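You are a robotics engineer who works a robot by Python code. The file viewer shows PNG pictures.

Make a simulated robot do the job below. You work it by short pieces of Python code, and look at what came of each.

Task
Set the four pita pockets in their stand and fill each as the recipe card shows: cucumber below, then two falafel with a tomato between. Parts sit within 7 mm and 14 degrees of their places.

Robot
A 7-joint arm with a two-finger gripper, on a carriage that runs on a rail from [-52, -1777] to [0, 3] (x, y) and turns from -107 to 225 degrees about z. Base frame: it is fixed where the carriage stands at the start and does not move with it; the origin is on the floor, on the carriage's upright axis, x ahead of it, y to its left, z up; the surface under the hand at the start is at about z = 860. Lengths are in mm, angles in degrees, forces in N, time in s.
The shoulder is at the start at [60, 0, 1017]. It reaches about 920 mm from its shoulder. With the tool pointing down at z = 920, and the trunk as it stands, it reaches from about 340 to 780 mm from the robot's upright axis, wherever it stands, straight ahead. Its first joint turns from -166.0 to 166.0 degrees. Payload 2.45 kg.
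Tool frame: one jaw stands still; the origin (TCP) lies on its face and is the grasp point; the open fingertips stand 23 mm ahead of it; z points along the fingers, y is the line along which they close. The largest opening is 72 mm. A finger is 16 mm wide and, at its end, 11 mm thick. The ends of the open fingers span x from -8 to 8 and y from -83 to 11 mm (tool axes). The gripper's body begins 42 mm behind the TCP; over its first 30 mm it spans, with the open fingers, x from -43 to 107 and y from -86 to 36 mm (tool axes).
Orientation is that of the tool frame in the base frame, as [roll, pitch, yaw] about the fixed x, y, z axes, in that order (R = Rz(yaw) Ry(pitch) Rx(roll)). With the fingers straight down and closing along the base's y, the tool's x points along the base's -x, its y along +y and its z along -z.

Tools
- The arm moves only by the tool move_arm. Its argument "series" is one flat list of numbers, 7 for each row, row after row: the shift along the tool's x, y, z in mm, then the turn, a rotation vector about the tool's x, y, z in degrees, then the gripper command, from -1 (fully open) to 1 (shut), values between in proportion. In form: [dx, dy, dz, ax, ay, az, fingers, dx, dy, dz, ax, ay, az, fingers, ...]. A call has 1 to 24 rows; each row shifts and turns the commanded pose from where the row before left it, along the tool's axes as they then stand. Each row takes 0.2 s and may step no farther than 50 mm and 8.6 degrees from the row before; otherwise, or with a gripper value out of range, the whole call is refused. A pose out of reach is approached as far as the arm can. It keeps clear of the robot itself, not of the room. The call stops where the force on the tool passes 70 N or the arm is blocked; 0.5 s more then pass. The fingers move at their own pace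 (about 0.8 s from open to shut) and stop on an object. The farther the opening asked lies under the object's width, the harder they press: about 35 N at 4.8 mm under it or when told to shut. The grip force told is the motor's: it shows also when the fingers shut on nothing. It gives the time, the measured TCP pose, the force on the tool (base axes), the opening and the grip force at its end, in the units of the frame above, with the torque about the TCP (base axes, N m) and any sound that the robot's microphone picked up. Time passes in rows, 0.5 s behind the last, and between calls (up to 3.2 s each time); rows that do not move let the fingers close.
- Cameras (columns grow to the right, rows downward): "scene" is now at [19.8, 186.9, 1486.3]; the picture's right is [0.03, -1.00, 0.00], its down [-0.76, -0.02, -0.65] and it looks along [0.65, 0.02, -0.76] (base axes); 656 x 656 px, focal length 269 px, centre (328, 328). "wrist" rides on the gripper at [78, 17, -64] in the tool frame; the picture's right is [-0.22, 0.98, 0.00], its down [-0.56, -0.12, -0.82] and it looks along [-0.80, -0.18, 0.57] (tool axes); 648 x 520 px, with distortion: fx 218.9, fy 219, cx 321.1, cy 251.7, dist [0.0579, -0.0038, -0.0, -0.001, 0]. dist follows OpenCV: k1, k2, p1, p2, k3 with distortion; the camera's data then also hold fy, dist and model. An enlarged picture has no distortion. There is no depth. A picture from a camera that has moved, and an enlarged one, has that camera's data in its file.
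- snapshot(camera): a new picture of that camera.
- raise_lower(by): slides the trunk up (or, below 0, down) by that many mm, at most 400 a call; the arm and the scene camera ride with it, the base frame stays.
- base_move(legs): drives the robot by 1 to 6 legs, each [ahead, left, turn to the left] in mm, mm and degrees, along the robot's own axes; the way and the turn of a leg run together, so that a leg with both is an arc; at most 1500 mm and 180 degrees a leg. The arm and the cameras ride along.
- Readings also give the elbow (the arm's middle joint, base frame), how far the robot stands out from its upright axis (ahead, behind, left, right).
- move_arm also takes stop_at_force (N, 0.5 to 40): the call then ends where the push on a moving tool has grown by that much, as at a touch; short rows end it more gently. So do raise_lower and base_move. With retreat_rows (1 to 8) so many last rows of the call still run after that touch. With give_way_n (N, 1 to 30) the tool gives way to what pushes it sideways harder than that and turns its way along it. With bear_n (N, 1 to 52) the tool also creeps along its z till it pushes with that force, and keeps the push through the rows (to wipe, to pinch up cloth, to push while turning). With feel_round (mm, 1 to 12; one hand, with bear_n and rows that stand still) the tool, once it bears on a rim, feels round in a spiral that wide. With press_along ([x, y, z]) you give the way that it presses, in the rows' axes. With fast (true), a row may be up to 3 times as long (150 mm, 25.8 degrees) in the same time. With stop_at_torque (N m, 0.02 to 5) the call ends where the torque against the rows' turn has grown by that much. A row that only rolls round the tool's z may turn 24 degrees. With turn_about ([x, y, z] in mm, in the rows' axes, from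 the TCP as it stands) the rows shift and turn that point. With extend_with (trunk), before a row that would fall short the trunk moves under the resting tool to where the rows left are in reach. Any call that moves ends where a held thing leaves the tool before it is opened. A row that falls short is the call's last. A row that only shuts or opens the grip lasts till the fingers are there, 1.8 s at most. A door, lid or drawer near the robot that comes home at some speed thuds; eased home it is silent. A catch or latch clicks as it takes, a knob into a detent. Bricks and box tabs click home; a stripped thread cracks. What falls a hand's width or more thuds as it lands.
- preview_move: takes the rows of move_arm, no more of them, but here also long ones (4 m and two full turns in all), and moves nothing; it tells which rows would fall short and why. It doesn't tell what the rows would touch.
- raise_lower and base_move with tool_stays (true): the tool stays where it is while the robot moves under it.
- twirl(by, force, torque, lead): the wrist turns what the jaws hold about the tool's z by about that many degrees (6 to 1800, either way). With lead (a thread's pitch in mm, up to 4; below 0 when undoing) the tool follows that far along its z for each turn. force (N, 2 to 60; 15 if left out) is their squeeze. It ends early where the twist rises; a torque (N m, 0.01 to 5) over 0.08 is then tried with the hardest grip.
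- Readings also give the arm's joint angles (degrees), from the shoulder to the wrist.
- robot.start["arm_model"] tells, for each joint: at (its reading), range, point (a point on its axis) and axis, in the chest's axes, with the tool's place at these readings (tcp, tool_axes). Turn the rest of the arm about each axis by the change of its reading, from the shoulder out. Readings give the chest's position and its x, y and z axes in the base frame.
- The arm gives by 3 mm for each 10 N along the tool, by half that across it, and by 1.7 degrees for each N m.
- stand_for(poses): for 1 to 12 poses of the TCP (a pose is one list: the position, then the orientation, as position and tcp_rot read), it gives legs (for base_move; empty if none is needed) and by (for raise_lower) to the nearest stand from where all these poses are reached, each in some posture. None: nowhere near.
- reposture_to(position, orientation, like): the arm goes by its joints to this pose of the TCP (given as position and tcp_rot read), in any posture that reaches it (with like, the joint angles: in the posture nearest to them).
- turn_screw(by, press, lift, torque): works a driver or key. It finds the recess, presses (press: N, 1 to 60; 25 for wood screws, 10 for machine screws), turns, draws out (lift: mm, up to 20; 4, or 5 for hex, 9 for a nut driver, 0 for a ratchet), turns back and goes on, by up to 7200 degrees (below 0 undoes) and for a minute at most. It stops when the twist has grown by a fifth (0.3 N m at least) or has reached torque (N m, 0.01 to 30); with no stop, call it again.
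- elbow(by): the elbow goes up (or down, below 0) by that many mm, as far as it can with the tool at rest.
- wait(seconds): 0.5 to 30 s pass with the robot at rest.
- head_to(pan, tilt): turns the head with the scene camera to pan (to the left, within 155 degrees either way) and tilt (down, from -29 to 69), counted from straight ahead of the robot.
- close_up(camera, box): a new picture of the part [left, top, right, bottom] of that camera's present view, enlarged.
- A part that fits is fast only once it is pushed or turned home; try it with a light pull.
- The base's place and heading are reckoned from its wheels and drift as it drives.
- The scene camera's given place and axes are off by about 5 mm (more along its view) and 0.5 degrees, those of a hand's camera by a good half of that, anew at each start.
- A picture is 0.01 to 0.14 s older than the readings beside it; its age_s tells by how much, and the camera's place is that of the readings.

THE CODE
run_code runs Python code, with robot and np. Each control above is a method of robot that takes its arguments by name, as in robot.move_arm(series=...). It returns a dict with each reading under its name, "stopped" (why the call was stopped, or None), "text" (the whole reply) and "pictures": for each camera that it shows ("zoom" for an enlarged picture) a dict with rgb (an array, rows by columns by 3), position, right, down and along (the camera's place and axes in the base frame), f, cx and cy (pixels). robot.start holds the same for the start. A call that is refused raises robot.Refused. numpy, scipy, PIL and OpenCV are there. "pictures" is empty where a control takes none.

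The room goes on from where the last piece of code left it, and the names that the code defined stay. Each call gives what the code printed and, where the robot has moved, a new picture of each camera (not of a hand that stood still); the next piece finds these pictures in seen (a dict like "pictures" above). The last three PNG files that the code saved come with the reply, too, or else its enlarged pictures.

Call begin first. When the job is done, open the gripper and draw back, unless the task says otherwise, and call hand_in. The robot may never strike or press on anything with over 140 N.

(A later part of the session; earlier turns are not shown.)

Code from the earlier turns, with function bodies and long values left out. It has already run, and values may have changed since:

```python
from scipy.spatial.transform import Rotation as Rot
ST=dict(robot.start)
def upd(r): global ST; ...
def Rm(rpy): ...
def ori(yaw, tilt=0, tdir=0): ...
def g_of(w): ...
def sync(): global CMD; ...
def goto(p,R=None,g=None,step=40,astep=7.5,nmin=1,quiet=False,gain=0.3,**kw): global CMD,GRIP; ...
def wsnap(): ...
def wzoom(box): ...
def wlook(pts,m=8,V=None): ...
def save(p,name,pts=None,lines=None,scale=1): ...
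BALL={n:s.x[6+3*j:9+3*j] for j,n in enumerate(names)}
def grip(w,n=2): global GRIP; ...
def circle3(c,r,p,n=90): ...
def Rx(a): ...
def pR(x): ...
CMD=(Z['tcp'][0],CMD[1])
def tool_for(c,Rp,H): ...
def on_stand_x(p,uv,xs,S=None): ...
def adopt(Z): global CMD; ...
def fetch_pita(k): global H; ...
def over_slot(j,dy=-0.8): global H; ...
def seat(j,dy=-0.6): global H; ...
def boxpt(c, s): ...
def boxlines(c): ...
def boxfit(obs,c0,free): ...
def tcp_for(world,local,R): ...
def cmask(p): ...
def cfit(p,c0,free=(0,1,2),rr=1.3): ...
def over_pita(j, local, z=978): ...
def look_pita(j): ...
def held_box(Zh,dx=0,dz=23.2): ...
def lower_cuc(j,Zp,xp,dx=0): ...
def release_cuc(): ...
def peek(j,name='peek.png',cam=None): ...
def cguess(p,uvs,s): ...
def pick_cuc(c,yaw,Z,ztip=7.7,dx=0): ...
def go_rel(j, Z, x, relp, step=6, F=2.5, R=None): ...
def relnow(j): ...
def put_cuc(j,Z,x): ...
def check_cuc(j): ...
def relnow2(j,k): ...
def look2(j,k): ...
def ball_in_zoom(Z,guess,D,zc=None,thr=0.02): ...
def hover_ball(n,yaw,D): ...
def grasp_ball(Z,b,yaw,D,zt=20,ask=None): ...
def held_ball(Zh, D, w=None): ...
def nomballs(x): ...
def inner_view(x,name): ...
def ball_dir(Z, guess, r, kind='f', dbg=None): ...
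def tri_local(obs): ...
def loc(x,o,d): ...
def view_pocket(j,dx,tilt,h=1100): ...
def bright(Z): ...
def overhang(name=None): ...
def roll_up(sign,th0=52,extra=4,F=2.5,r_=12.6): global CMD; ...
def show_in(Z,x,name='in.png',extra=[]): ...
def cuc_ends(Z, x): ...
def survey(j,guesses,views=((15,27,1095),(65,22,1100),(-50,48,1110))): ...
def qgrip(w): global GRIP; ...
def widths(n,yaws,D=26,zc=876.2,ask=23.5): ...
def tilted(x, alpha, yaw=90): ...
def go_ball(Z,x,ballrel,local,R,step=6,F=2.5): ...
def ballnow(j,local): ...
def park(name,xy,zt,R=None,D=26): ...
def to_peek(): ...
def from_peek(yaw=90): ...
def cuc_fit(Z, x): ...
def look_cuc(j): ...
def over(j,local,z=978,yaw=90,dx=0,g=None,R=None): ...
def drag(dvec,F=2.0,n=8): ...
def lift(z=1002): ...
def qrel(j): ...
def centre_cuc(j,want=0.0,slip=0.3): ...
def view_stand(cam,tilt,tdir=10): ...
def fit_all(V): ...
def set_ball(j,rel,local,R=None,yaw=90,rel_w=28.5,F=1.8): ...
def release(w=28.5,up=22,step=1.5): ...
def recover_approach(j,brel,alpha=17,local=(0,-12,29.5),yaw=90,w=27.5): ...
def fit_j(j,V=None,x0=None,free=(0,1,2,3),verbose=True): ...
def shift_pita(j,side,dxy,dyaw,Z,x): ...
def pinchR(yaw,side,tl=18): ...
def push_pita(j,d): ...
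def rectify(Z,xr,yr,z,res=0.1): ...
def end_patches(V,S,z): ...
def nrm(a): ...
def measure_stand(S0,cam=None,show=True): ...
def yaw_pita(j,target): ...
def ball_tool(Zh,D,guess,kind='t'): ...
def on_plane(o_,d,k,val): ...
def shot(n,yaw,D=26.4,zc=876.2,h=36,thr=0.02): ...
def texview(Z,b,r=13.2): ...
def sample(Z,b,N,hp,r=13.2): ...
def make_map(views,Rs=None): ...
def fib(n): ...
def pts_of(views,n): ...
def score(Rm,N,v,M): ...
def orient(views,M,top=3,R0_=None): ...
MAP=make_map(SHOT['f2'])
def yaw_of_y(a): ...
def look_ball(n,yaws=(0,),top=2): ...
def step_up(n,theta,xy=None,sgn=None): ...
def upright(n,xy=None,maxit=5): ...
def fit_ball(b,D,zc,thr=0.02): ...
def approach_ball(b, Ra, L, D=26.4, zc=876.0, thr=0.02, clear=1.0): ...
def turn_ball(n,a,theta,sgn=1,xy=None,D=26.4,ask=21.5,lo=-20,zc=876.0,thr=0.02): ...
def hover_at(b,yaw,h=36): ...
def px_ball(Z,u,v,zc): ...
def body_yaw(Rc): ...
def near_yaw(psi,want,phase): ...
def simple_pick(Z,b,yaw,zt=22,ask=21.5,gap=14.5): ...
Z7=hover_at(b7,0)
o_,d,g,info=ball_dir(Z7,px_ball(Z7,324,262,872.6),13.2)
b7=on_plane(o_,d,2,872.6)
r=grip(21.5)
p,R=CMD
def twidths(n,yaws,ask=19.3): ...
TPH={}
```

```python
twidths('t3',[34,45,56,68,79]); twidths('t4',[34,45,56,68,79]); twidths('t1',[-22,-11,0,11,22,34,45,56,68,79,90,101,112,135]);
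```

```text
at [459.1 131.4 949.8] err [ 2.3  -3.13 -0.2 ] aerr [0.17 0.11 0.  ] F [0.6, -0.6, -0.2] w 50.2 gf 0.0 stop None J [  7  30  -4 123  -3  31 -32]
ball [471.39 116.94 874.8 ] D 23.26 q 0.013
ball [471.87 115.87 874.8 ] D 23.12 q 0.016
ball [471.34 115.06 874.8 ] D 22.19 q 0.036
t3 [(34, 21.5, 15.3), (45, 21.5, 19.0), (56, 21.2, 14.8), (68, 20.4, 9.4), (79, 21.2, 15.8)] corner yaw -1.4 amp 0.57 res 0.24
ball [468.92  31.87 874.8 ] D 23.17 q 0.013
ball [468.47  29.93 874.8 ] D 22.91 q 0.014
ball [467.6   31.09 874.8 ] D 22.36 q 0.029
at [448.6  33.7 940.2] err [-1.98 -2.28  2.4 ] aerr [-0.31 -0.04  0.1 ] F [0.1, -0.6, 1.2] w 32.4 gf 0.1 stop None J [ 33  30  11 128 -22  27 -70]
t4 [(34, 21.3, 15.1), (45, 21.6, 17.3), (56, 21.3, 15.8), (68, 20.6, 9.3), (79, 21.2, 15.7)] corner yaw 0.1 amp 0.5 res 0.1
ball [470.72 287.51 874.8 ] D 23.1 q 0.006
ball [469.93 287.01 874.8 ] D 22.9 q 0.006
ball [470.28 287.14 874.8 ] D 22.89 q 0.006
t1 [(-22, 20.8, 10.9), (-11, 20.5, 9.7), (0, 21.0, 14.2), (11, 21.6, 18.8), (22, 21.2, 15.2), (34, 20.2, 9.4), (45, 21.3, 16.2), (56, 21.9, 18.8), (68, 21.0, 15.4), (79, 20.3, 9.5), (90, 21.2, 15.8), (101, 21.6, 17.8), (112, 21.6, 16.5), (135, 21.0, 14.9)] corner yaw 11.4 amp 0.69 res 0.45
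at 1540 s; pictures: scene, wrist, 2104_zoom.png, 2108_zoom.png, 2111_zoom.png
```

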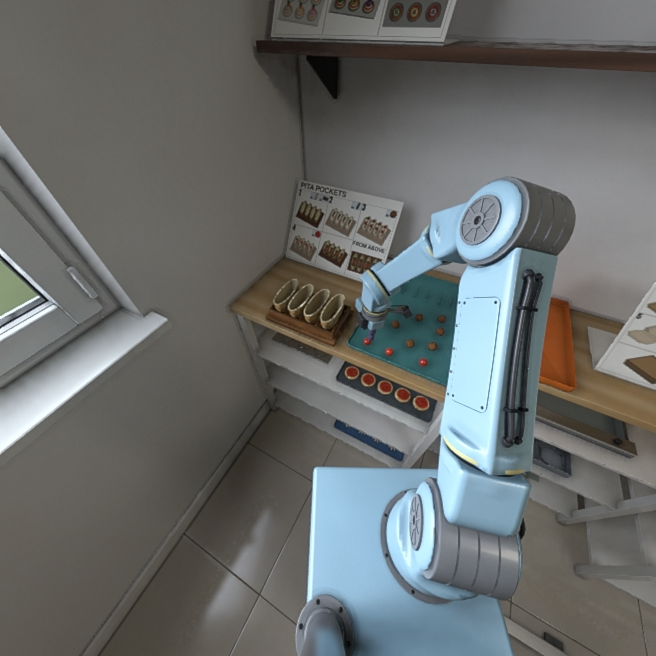

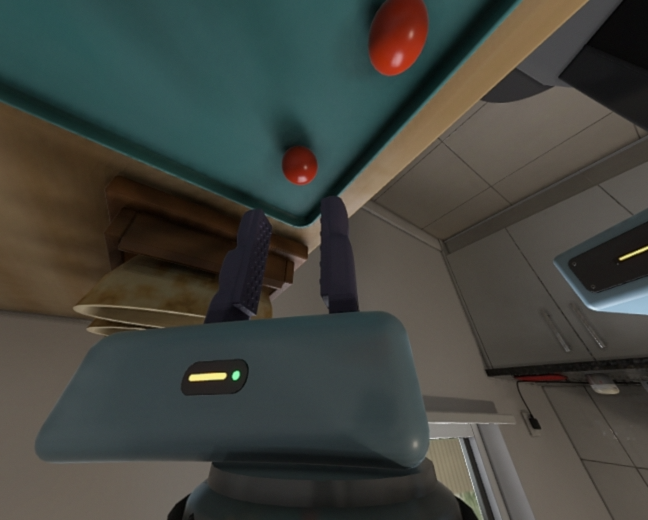

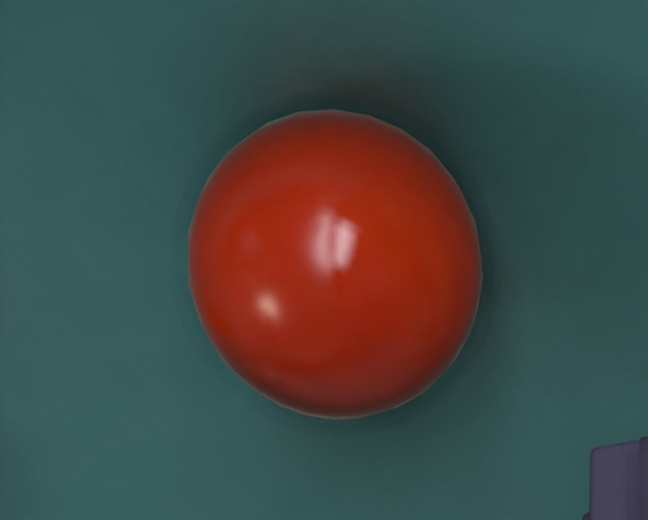

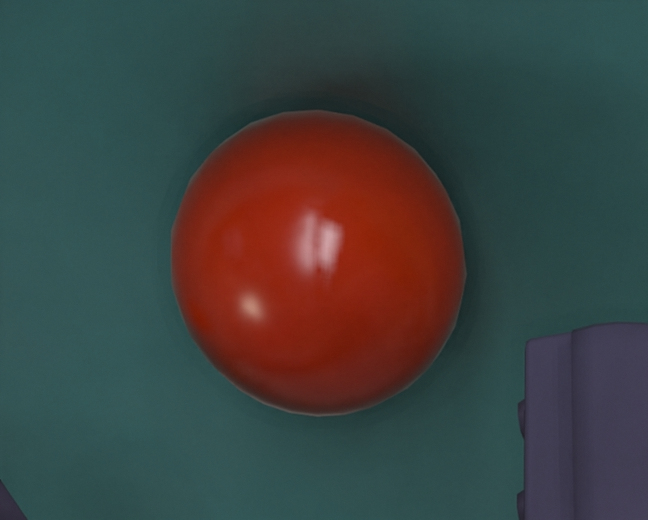

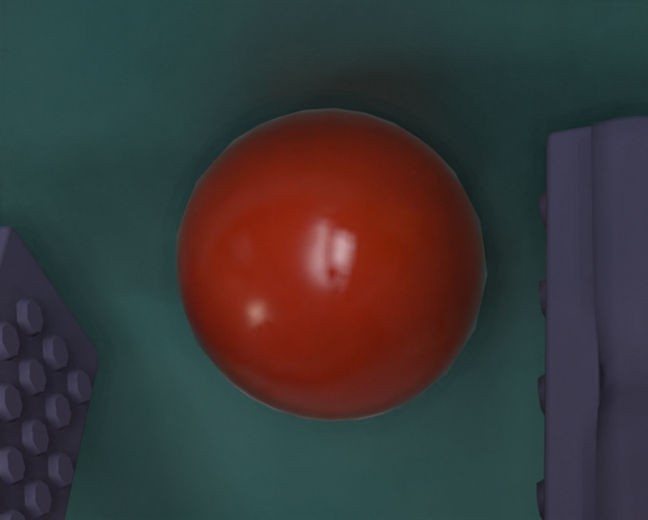

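```python
ALPHA=8; HC=12.4; ZC=863.5+HC
def held_fal(Rguess):
    Zh=wzoom([255,160,345,250]); p,R=Zh['tcp']; w=ST['width']
    o_,d,g,info=ball_dir(Zh,p+R@np.array([0,-12.6,21]),13.3); 
    return Zh,R.T@(o_-p),R.T@d,info
def pick_fal(n,yaw_want,offx=0.0,zt=20.5,alpha=ALPHA):
    p,Rc_=CMD
    if p[1]>380:
        goto([p[0],p[1],1005],Rc_,step=25,gain=0.15,quiet=True); goto([530,340,1010],Rc_,gain=0.15,quiet=True)
    Z,b=shot(n,yaw_want,zc=ZC); c,f,Rb=orient([(Z,b)],MAP,top=1); assert c>0.55 and Rb[2,2]>0.99
    yaw=near_yaw(body_yaw(Rb),yaw_want,-9.3); R=ori(yaw)@Rx(-alpha); L=np.array([offx,-12.8,zt])
    b,t=approach_ball(b,R,L,zc=ZC,clear=1.0)
    Z,b2,q=fit_ball(b,26.4,ZC); p,Rm=Z['tcp']; pre=Rm.T@(b2-p)
    r=grip(22.7); assert r['grasp_force']>5; w=r['width']
    p,_=CMD; goto(p+[0,0,30],R,step=8,gain=0.1,quiet=True); w=(w+ST['width'])/2
    Zh=wzoom([255,160,345,250]); p,Rm=Zh['tcp']; X,Y=held_ball(Zh,26.65,w)
    o_=Rm.T@(np.array(Zh['position'])-p); d=(X-o_)/np.linalg.norm(X-o_)
    zs=[X[2],on_plane(o_,d,1,-w/2-0.1)[2],pre[2],zt]; Lh=on_plane(o_,d,2,np.average(zs,weights=[1,0.7,1,1]))
    c,f,Rh=orient([(Zh,p+Rm@Lh)],MAP,top=0,R0_=Rb); B=Rm.T@Rh
    pole=B[:,2]; cy=near_yaw(body_yaw(Rh),yaw,-9.3)-yaw
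    print(n,'w',round(w,1),'pre',pre,'z est',np.round(zs,1),'held',Lh,'corr %.2f'%c,'pole (world)',Rh[:,2],'corner off %.1f'%cy)
    Lh[1]=(Lh[1]-w/2-0.1)/2
    HELD.update(n=n,L=Lh,o=o_,d=d,w=w,pole=pole,cy=cy,alpha=alpha); save(bright(Zh),'h.png',lines=[circle3(p+Rm@Lh,13.3,Zh)]); return Lh
HELD={}
def put_tray(n,xy,R,L,w_open=29.5):
    t=tcp_for([xy[0],xy[1],ZC],L,R); p,_=CMD
    goto([t[0],t[1],max(p[2],t[2]+35)],R,gain=0.15,quiet=True); goto(t+[0,0,6],R,step=10,gain=0.1,quiet=True,stop_at_force=3)
    goto(t+[0,0,-5],R,step=1.0,gain=0,stop_at_force=1.8,quiet=True)
    grip(w_open,n=1); p,_=CMD; out=R[:,1]*[1,1,0]
    goto(p+out*1.2+[0,0,5],R,step=1.5,gain=0,quiet=True); goto(p+out*1.2+[0,0,40],R,step=10,gain=0.1,quiet=True); BALL[n]=np.array([xy[0],xy[1],ZC])
L=pick_fal('f5',90,offx=2.0); put_tray('f5',[545,255],ori(90)@Rx(-ALPHA),L)
Z,b=shot('f5',0,zc=ZC); BALL['f5']=b; orient([(Z,b)],MAP,top=1);
```

```text
ball [573.84 234.45 875.9 ] D 27.02 q 0.013
   corr 0.77 overlap 0.97 pole [-0.01 -0.    1.  ] tilt 1 yaw -149
ball [573.85 233.33 875.9 ] D 26.44 q 0.011
ball [574.04 232.51 875.9 ] D 26.54 q 0.011
ball [573.88 234.15 875.9 ] D 26.93 q 0.073
grip ask 22.7 -> 25.5 gf 18.6 F [-0.3, 0.5, 0.0] None
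held by size [  1.65 -12.89  21.09] nearest [  1.45 -12.97  21.3 ] q 0.047
f5 w 25.5 pre [  0.87 -13.96  21.68] z est [21.1 21.  21.7 20.5] held [  1.67 -12.88  21.07] corr 0.29 pole (world) [0.02 0.02 1.  ] corner off -2.5
at [534.9 258.  899.4] err [-0.29  1.33  5.84] aerr [0.  0.1 0. ] F [-0.3, 0.4, 0.2] w 25.5 gf 18.5 stop stopped in row 9: the force on the tool changed by as much as was asked; the commanded pose now lies on the row's line, as far along as the tool got J [ 12  50  18  94 -28  53 -68]
grip ask 29.5 -> 29.1 gf 0.2 F [0.1, -0.2, -0.2] None
ball [545.06 256.5  875.9 ] D 26.93 q 0.012
   corr 0.80 overlap 1.00 pole [ 0.01 -0.    1.  ] tilt 1 yaw -172
at 1560 s; pictures: scene, wrist, h.png
```

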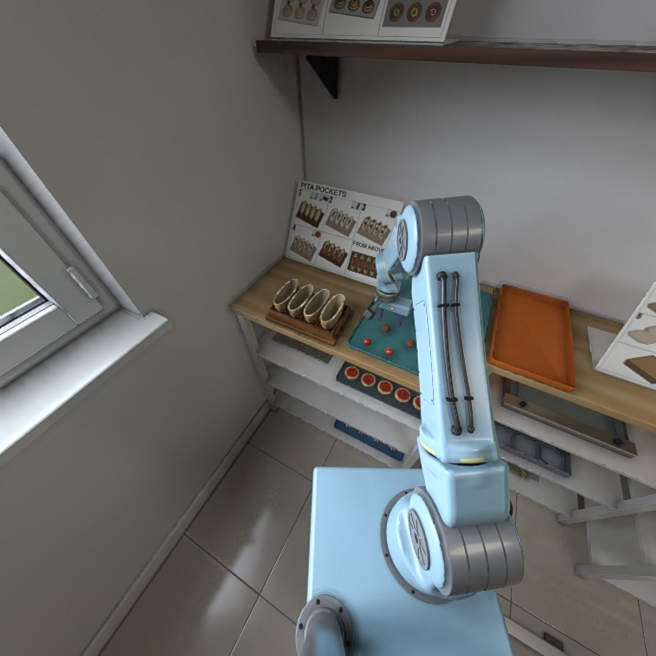

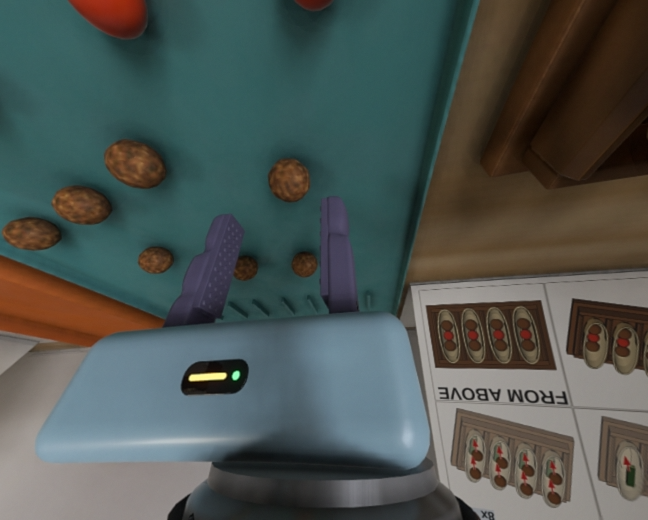

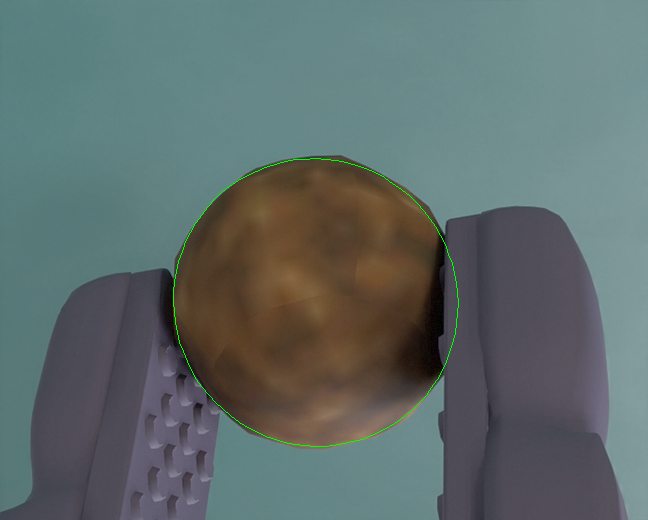

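```python
def fit_near(b,r,kind='f',zc=ZC):
    V=wsnap(); Z=wlook(circle3(b,r+7,V),2,V); o_,d,g,info=ball_dir(Z,np.array(b,float),r,kind); return Z,on_plane(o_,d,2,zc),info
L=pick_fal('f8',-80,offx=-2.0); R=ori(-90)@Rx(-ALPHA)
t=tcp_for(BALL['f5']+[43,0,0],L,R); goto(t+[0,0,35],R,gain=0.15,quiet=True); goto(t+[0,0,5],R,step=8,gain=0.1,quiet=True,stop_at_force=3)
for it in range(2):
    Z,b,info=fit_near(BALL['f5'],13.3); p,Rm=Z['tcp']; print('rel',p+Rm@L-b,info)
    adopt(Z); t=tcp_for(b+[43,0,0],L,R); r=goto(t+[0,0,2.5 if it==0 else -4],R,step=1,gain=0,quiet=True,stop_at_force=1.8)
Z,b,info=fit_near(BALL['f5'],13.3); p,Rm=Z['tcp']; print('rel',p+Rm@L-b,info); save(bright(Z),'a.png',lines=[circle3(b,13.3,Z)])
grip(29.5,n=1); p,_=CMD; out=R[:,1]*[1,1,0]
goto(p+out*1.2+[0,0,5],R,step=1.5,gain=0,quiet=True); goto(p+out*1.2+[0,0,60],R,step=10,gain=0.1,quiet=True); BALL['f8']=b+[43,0,0]; BALL['f5']=b
def top_view(c,pts,h=985):
    R=ori(180,30,10); t=tcp_for([c[0],c[1],h+15],[84,18,-65],R); goto(t,R,g=g_of(72),gain=0.15,quiet=True)
goto([570,250,990],ori(0),gain=0.15,quiet=True); goto([575,255,990],ori(90,30,90),g=g_of(72),gain=0.15,quiet=True)
R=ori(90,30,90); goto(tcp_for([566,250,1010],[84,18,-65],R),R,gain=0.15,quiet=True)
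def pair_view():
    V=wsnap(); out={}
    for n,r_,k,z in (('f5',13.3,'f',ZC),('f8',13.3,'f',ZC)):
        Z,b,info=fit_near(BALL[n],r_,k,z); BALL[n]=b; out[n]=b; Rb=orient([(Z,b)],MAP,top=1)[2]
    print(out,out['f8']-out['f5']); return out
PV=pair_view()
```

```text
ball [646.97 235.49 875.9 ] D 26.87 q 0.01
   corr 0.74 overlap 0.99 pole [-0.02  0.02  1.  ] tilt 1 yaw -108
ball [646.14 236.39 875.9 ] D 27.09 q 0.01
ball [645.58 237.83 875.9 ] D 26.65 q 0.048
ball [645.28 237.7  875.9 ] D 26.36 q 0.07
grip ask 22.7 -> 25.4 gf 18.6 F [1.3, 0.8, 0.8] None
held by size [  0.26 -13.35  16.14] nearest [ -1.55 -14.04  17.9 ] q 0.123
f8 w 25.4 pre [ -1.   -13.75  19.8 ] z est [16.1 14.7 19.8 20.5] held [ -1.68 -14.09  18.03] corr 0.42 pole (world) [0.06 0.13 0.99] corner off -5.1
at [598.7 256.3 934. ] err [-0.17 -1.88  3.37] aerr [0.1 0.  0.1] F [-0.1, 0.1, 0.2] w 25.4 gf 18.6 stop None J [-19  51 -32  91  22  47  76]
rel [42.98 -1.18  5.02] (82, np.float64(13.3), 0.15)
Traceback (most recent call last):
  File "code162", line 7, in <module>
    adopt(Z); t=tcp_for(b+[43,0,0],L,R); r=goto(t+[0,0,2.5 if it==0 else -4],R,step=1,gain=0,quiet=True,stop_at_force=1.8)
                                           ~~~~^^^^^^^^^^^^^^^^^^^^^^^^^^^^^^^^^^^^^^^^^^^^^^^^^^^^^^^^^^^^^^^^^^^^^^^^^^^
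  File "code12", line 16, in goto
    p1,R1=pose()
          ~~~~^^
  File "code5", line 9, in pose
    def pose(): return np.array(ST['position'],float),Rm(ST['tcp_rot'])
                                                      ~~^^^^^^^^^^^^^^^
TypeError: 'numpy.ndarray' object is not callable
at 1574 s; pictures: scene, wrist, h.png
```

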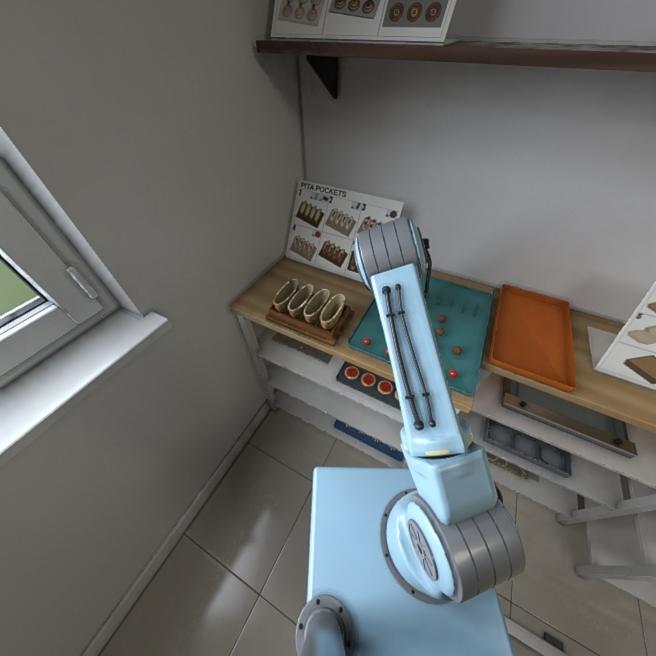

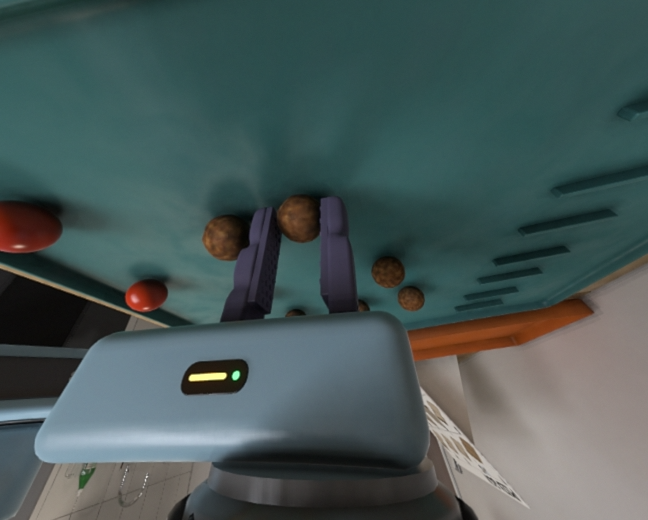

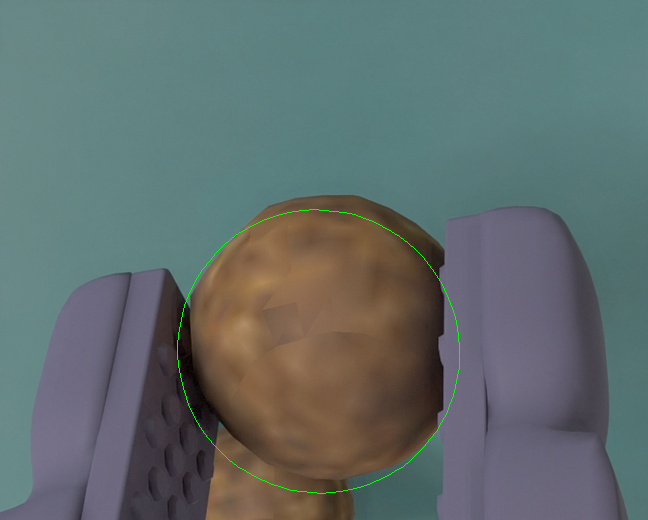

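```python
def Rm(e): return Rot.from_euler('xyz',e,degrees=True).as_matrix()
sync(); print(CMD[0],np.round(CMD[1]-ori(-90)@Rx(-ALPHA),2))
def refit_held(D=26.65,kind='f',zguess=None):
    Zh=wzoom([255,155,345,250]); p,Rt_=Zh['tcp']; w=ST['width']; X,Y=held_ball(Zh,D,w)
    o_=Rt_.T@(np.array(Zh['position'])-p); d=(X-o_)/np.linalg.norm(X-o_)
    zs=[X[2],on_plane(o_,d,1,-w/2-0.1)[2]]+([] if zguess is None else [zguess,zguess]); Lh=on_plane(o_,d,2,np.mean(zs)); print('held',Lh,np.round(zs,1),'w',w)
    save(bright(Zh),'h.png',lines=[circle3(p+Rt_@Lh,D/2,Zh)]); return Lh,Zh
L,Zh=refit_held(zguess=20.1); R=ori(-90)@Rx(-ALPHA)
for it in range(2):
    Z,b,info=fit_near(BALL['f5'],13.3); print('rel',Z['tcp'][0]+Z['tcp'][1]@L-b,info)
    adopt(Z); t=tcp_for(b+[43,0,0],L,R); r=goto(t+[0,0,2.5 if it==0 else -4],R,step=1,gain=0,quiet=True,stop_at_force=1.8)
Z,b,info=fit_near(BALL['f5'],13.3); print('rel',Z['tcp'][0]+Z['tcp'][1]@L-b,info); save(bright(Z),'a.png',lines=[circle3(b,13.3,Z)])
grip(29.5,n=1); p,_=CMD; out=R[:,1]*[1,1,0]
goto(p+out*1.2+[0,0,5],R,step=1.5,gain=0,quiet=True); goto(p+out*1.2+[0,0,60],R,step=10,gain=0.1,quiet=True); BALL['f8']=b+[43,0,0]; BALL['f5']=b
goto([570,250,990],ori(0),gain=0.15,quiet=True); goto([575,255,990],ori(90,30,-90),g=g_of(72),gain=0.15,quiet=True)
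RTOP=ori(90,30,-90); goto(tcp_for([566,255,1010],[84,18,-65],RTOP),RTOP,gain=0.15,quiet=True)
def pair_view(names=('f5','f8')):
    out={}
    for n in names:
        r_,k,z=(13.3,'f',ZC) if n[0]=='f' else (11.5,'t',874.4)
        Z,b,info=fit_near(BALL[n],r_,k,z); BALL[n]=b; out[n]=b
        if k=='f': orient([(Z,b)],MAP,top=1)
    print({k:v-out['f5'] for k,v in out.items()}); return out
PV=pair_view()
```

```text
[596.7 259.1 899.1] [[-0.01 -0.   -0.  ]
 [-0.    0.01  0.  ]
 [ 0.   -0.    0.  ]]
held by size [ -3.35 -13.3   21.35] nearest [ -1.04 -12.46  19.05] q 0.098
held [ -2.38 -12.95  20.38] [21.4 20.  20.1 20.1] w 25.4
rel [43.72  0.88  0.36] (69, np.float64(13.3), 0.15)
rel [43.82 -0.46  3.13] (77, np.float64(13.3), 0.23)
at [595.6 257.5 898.1] err [-2.91 -1.    4.21] aerr [-0.   0.  -0.3] F [-0.2, 0.3, 0.8] w 25.4 gf 18.3 stop stopped in row 5: the force on the tool changed by as much as was asked; the commanded pose now lies on the row's line, as far along as the tool got J [-18  54 -30  92  25  43  76]
rel [43.09  0.71  0.62] (65, np.float64(13.3), 0.13)
grip ask 29.5 -> 29.2 gf 0.1 F [0.3, -0.5, 0.1] None
   corr 0.31 overlap 1.00 pole [ 0.08 -0.29  0.96] tilt 17 yaw 94
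   corr 0.67 overlap 1.00 pole [ 0.01 -0.    1.  ] tilt 1 yaw -126
{'f5': array([0., 0., 0.]), 'f8': array([42.02,  2.12,  0.  ])}
at 1587 s; pictures: scene, wrist, h.png, a.png
```

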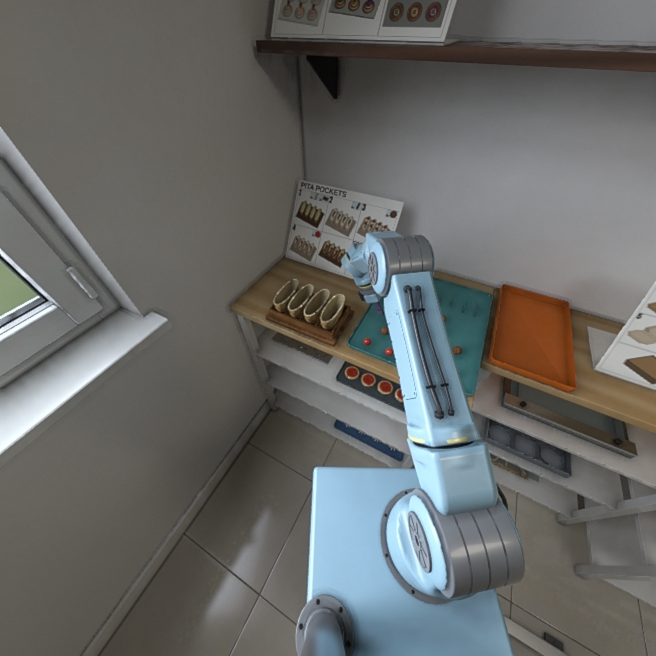

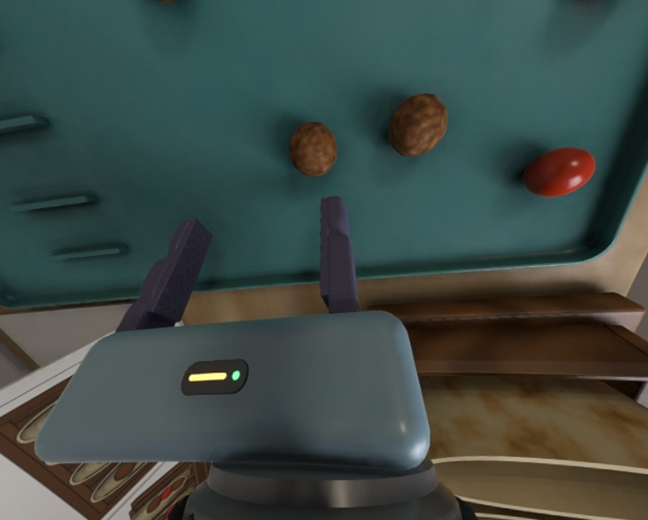

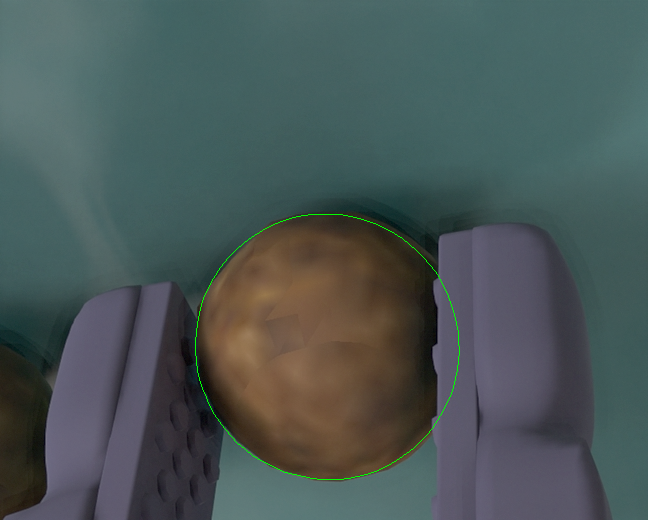

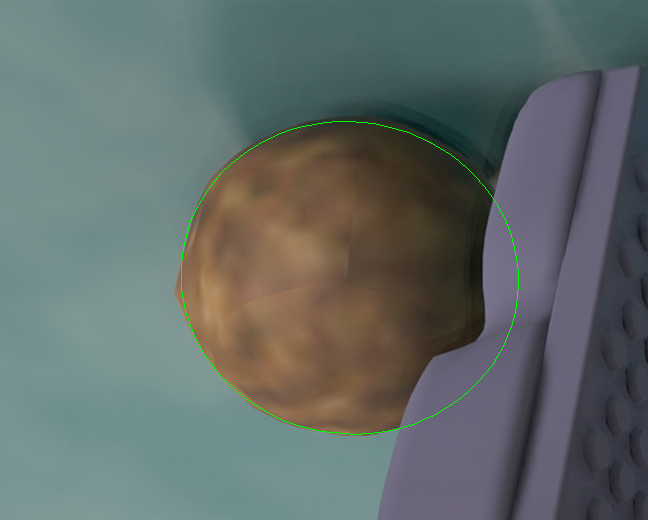

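```python
print(CMD[0],ST['wrist_force'])
p,R=CMD; goto(p+[0,-20,60],R,gain=0.15,quiet=True)
RTOP=ori(180,28,0)
goto([530,265,1000],ori(130,15,0),gain=0.15,quiet=True)
def pair_view(names=('f5','f8')):
    goto(tcp_for([570,250,1030],[84,18,-65],RTOP),RTOP,g=g_of(72),gain=0.15,quiet=True)
    out={}; V=wsnap(); Z=wlook(np.concatenate([circle3(BALL[n],22,V) for n in names]),2,V); Ls=[]
    for n in names:
        r_,k,z=(13.3,'f',ZC) if n[0]=='f' else (11.5,'t',874.4)
        g=BALL[n]
        for it in range(2): o_,d,g,info=ball_dir(Z,g,r_,k); g=on_plane(o_,d,2,z)
        BALL[n]=g; out[n]=g; Ls.append(circle3(g,r_,Z)); print(n,info)
        if k=='f': orient([(Z,g)],MAP,top=1)
    print({k:v-out['f5'] for k,v in out.items()}); save(bright(Z),'pair.png',lines=Ls); return out
PV=pair_view()
```

```text
[583.89 295.45 911.77] [-0.2, 0.6, 0.3]
f5 (68, np.float64(13.5), 0.11)
   corr 0.55 overlap 1.00 pole [0.01 0.01 1.  ] tilt 1 yaw -174
f8 (90, np.float64(13.6), 0.15)
   corr 0.68 overlap 1.00 pole [0.01 0.   1.  ] tilt 1 yaw -125
{'f5': array([0., 0., 0.]), 'f8': array([54.6 ,  0.06,  0.  ])}
at 1591 s; pictures: scene, wrist, pair.png
```

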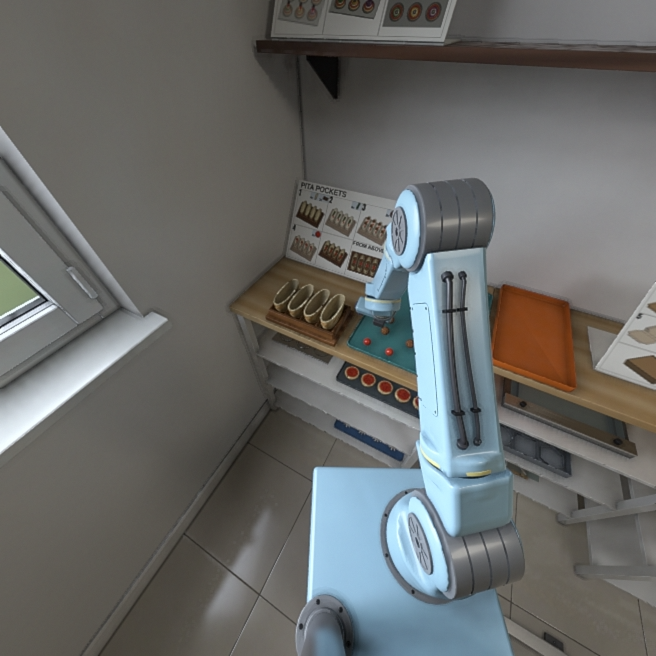

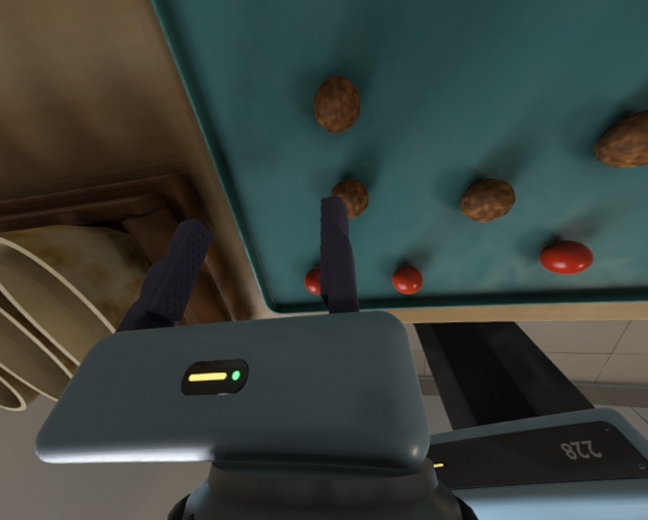

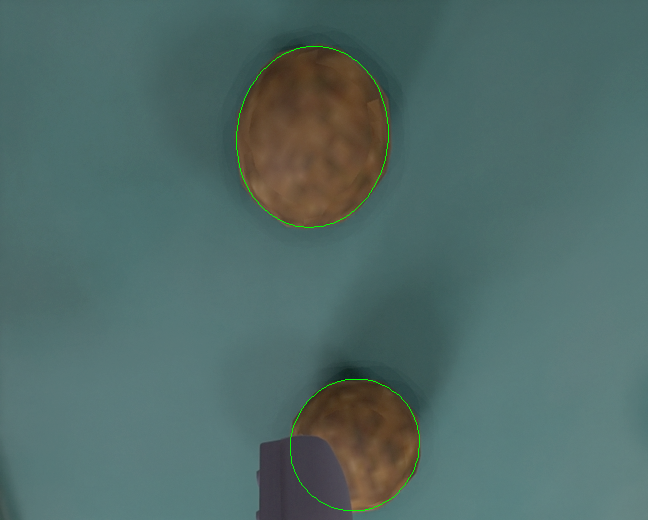

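```python
print(PV)
print(robot.start.keys()); print(robot.start.get('text','')[:1500])
```

```text
{'f5': array([534.98, 254.79, 875.9 ]), 'f8': array([589.59, 254.85, 875.9 ])}
dict_keys(['stopped', 'text', 'time', 'position', 'tcp_rot', 'wrist_force', 'moment', 'width', 'grasp_force', 'joint angles', 'elbow', 'trunk travel left (down, up)', 'robot x, y, heading', 'stands out', 'chest position', 'chest axes', 'head pan, tilt', 'pictures', 'arm_model'])
time: 0.0
position: [457.1, -3.0, 1120.1]
tcp_rot: [180.0, 0.0, -180.0]
wrist_force: [0.1, 0.0, -0.2]
moment: [-0.01, 0.01, 0.0]
width: 72.0
grasp_force: 0.0
joint angles: [17.2, 7.8, 18.7, 109.4, -23.6, 74.4, -18.2]
elbow: [151.6, -14.6, 1415.6]
trunk travel left (down, up): [-500.0, 90.0]
robot x, y, heading: [-3.7, 1.9, -0.1]
stands out: [513.0, 228.0, 229.0, 1990.0]
chest position: [1.0, 0.0, 1016.4]
chest axes: [[1.0, 0.0, 0.0], [0.0, 1.0, 0.0], [0.0, 0.0, 1.0]]
head pan, tilt: [1.6, 49.4]
at 1591 s; pictures: none, as the robot has not moved
```

```python
goto([560,250,1000],ori(110,8,0),gain=0.15,quiet=True); goto([570,250,990],ori(0),gain=0.15,quiet=True)
Z,b=shot('f8',-90,zc=ZC); R=ori(-90)@Rx(-ALPHA); L=np.array([0,-12.8,20.5])
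t=tcp_for(b,L,R); goto(t+R[:,1]*3-R[:,2]*26,R,g=g_of(33),gain=0.1,step=10,quiet=True)
Z,b,q=fit_ball(b,26.4,ZC); adopt(Z); t=tcp_for(b,L,R)
r=goto(t+R[:,1]*2.5,R,step=3,gain=0,stop_at_force=3,quiet=True)
def witness():
    Z,b,info=fit_near(BALL['f5'],13.3); Z,b,info=fit_near(b,13.3); BALL['f5']=b; p,Rt_=Z['tcp']; return Rt_.T@(b-p)
print(witness()); r=grip(22.7); print(witness())
```

```text
ball [586.43 255.56 875.9 ] D 26.82 q 0.009
ball [586.53 256.13 875.9 ] D 26.88 q 0.011
[ -1.37 -69.65  12.14]
grip ask 22.7 -> 25.4 gf 19.4 F [-0.6, -0.2, 0.4] None
[ -1.67 -69.81  12.18]
at 1605 s; pictures: scene, wrist, 2288_zoom.png, 2291_zoom.png, 2293_zoom.png
```

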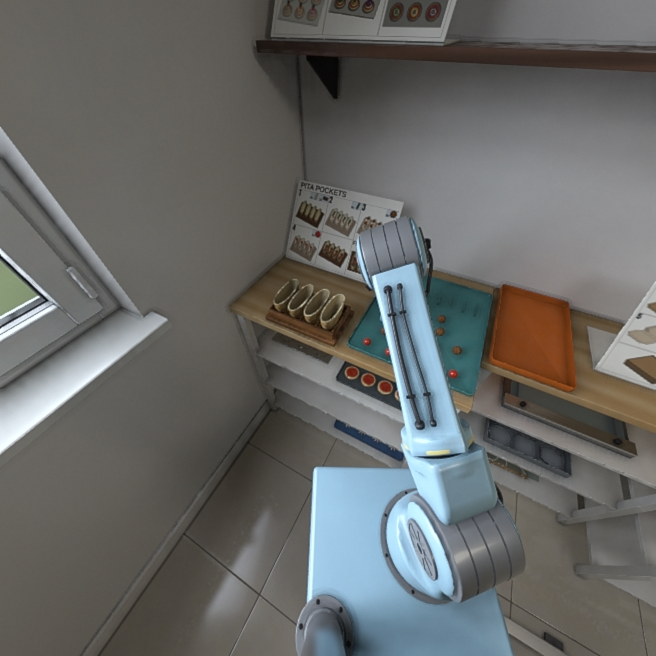

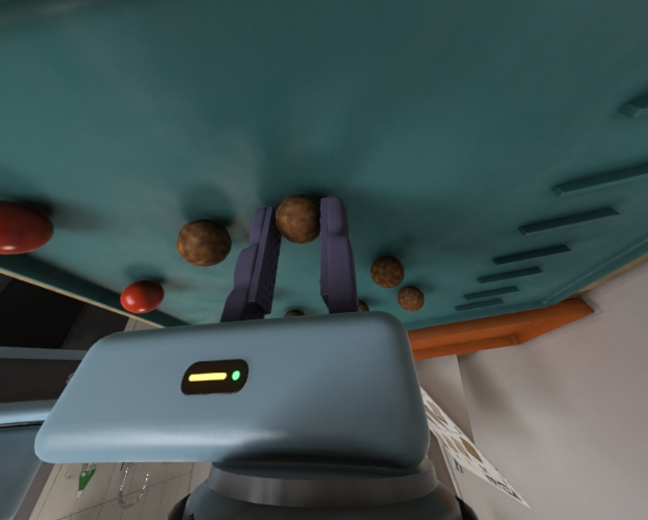

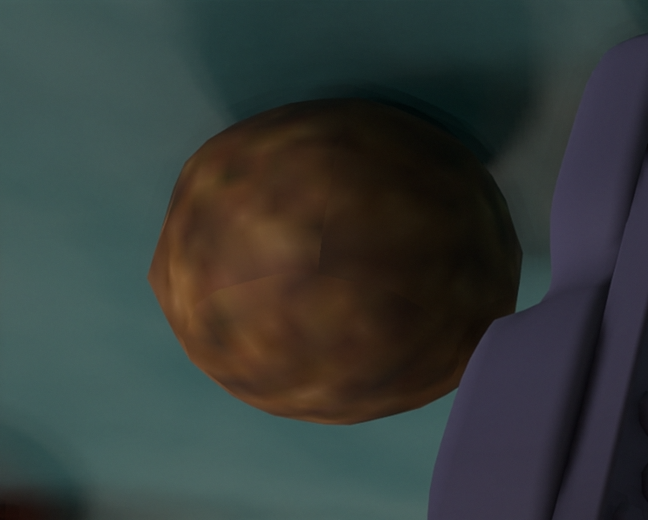

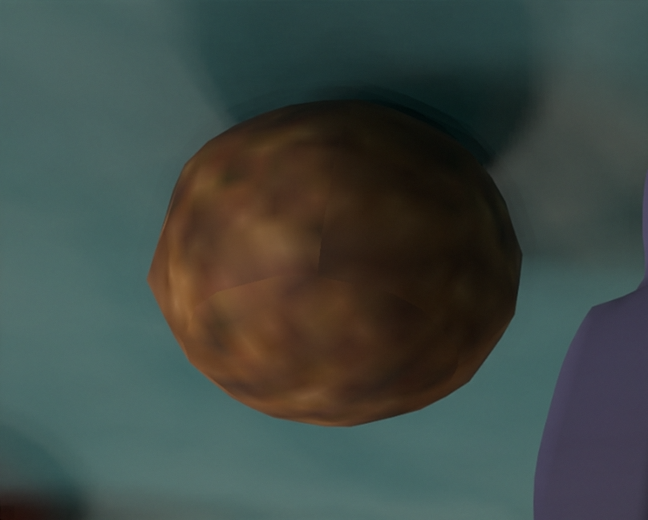

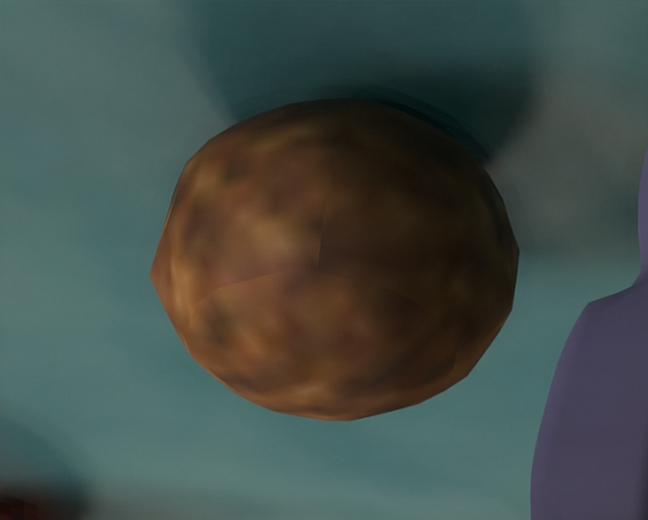

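```python
def close_in(ywant=-55.6):
    q=witness(); p,R=CMD; d=R[:,1]*[1,1,0]*(q[1]-ywant)/0.98
    goto(p+[0,0,2],R,gain=0,quiet=True); goto(p+d+[0,0,2],R,step=2,gain=0,quiet=True); print('hover',witness(),BALL['f5'])
    goto(p+d+[0,0,-4],R,step=1,gain=0,quiet=True,stop_at_force=1.8); print('down',witness(),BALL['f5'])
close_in()
t0=ST['time']; r=grip(31.5,n=1); print('dt',r['time']-t0,'after',witness(),BALL['f5'])
```

```text
hover [  0.25 -55.05  15.32] [533.37 256.86 875.9 ]
at [583.4 255.1 897.1] err [-1.12 -1.03  2.77] aerr [ 0.  -0.3  0.2] F [0.2, 0.6, 1.6] w 25.4 gf 19.5 stop stopped in row 4: the force on the tool changed by as much as was asked; the commanded pose now lies on the row's line, as far along as the tool got J [-18  52 -29  95  26  40  76]
down [  0.23 -54.17  12.5 ] [532.65 257.01 875.9 ]
grip ask 31.5 -> 30.6 gf 0.1 F [-0.2, 0.5, -0.1] None
dt 0.599999999999909 after [  2.58 -46.54  13.59] [540.35 259.38 875.9 ]
at 1610 s; pictures: scene, wrist, 2309_zoom.png, 2312_zoom.png, 2314_zoom.png
```

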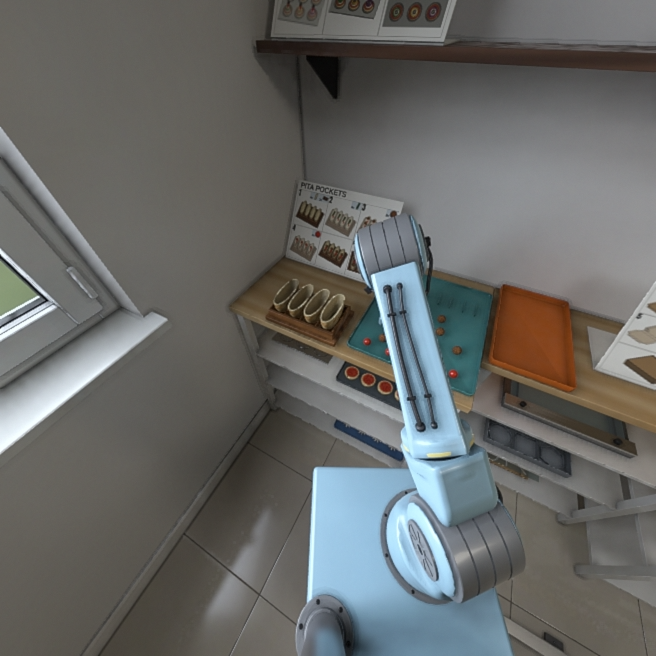

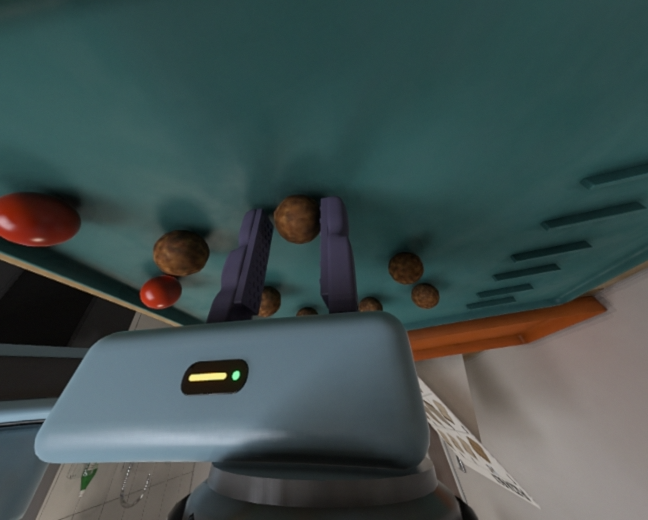

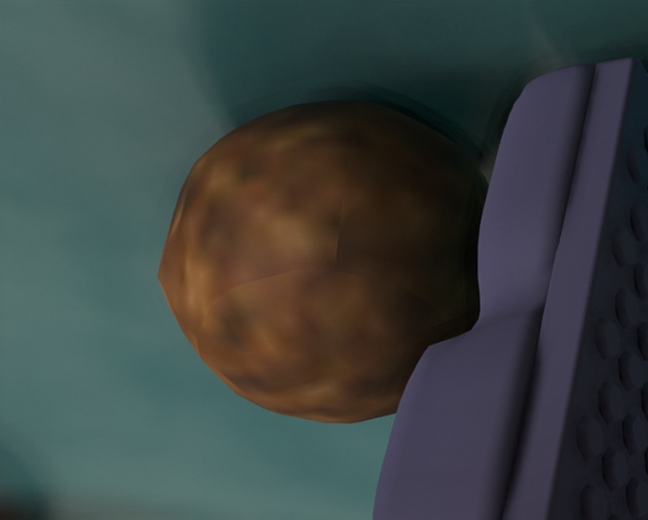

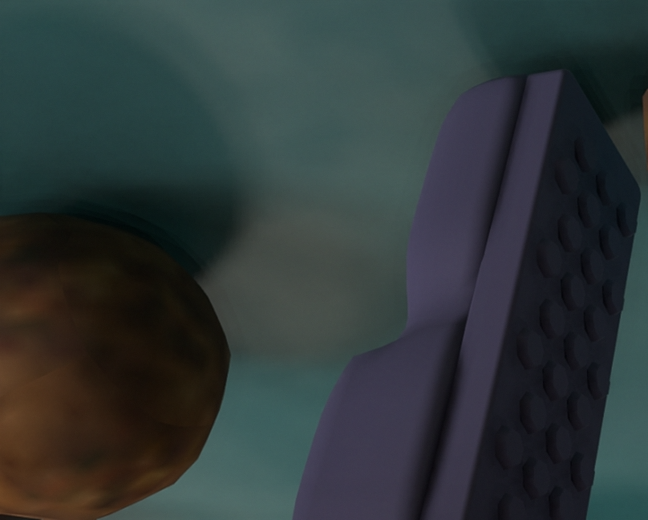

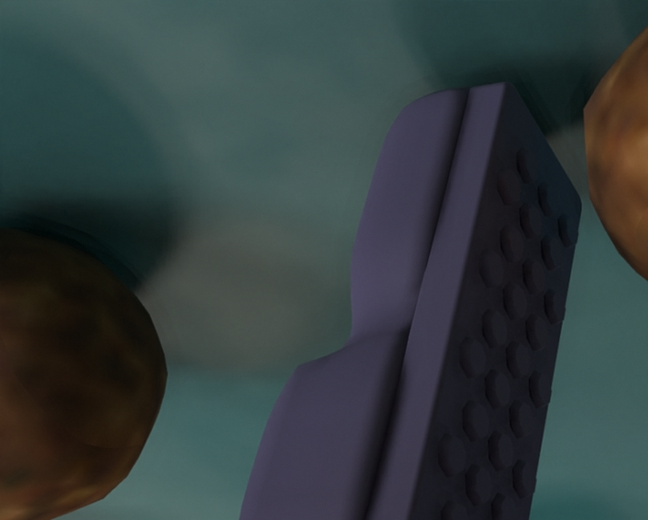

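```python
V=wsnap(); BALL['f5']=px_ball(V,181,253,ZC); print(witness(),BALL['f5'])
Z,b,info=fit_near(BALL['f5'],13.3); orient([(Z,b)],MAP,top=1); print(ST['text'])
r=upd(robot.wait(seconds=0.5)); print(r['width'])
```

```text
[ -3.01 -84.48   8.15] [502.03 253.71 875.9 ]
   corr 0.44 overlap 0.70 pole [ 0.03  0.9  -0.43] tilt 116 yaw 22
time: 1609.3
position: [583.3, 255.1, 897.0]
tcp_rot: [171.7, 0.0, 90.2]
wrist_force: [-0.2, 0.5, -0.1]
mean force: [0.17, -0.26, 0.46]
moment: [0.02, -0.01, 0.01]
width: 30.6
grasp_force: 0.1
joint angles: [-18.4, 52.2, -29.3, 94.9, 25.6, 39.6, 76.1]
elbow: [312.7, 247.2, 1294.3]
joints allow a turn about the tool's z of: [140.0, -310.0]
trunk travel left (down, up): [-556.0, 34.0]
robot x, y, heading: [1.9, -0.7, 24.8]
stands out: [702.0, 1002.0, 245.0, 1830.0]
chest position: [0.1, -0.2, 1071.9]
chest axes: [[0.9061, 0.423, 0.0], [-0.423, 0.9061, 0.0], [0.0, 0.0, 1.0]]
head pan, tilt: [1.6, 49.4]
31.3
at 1611 s; pictures: scene, wrist, 2318_zoom.png, 2320_zoom.png, 2322_zoom.png
```

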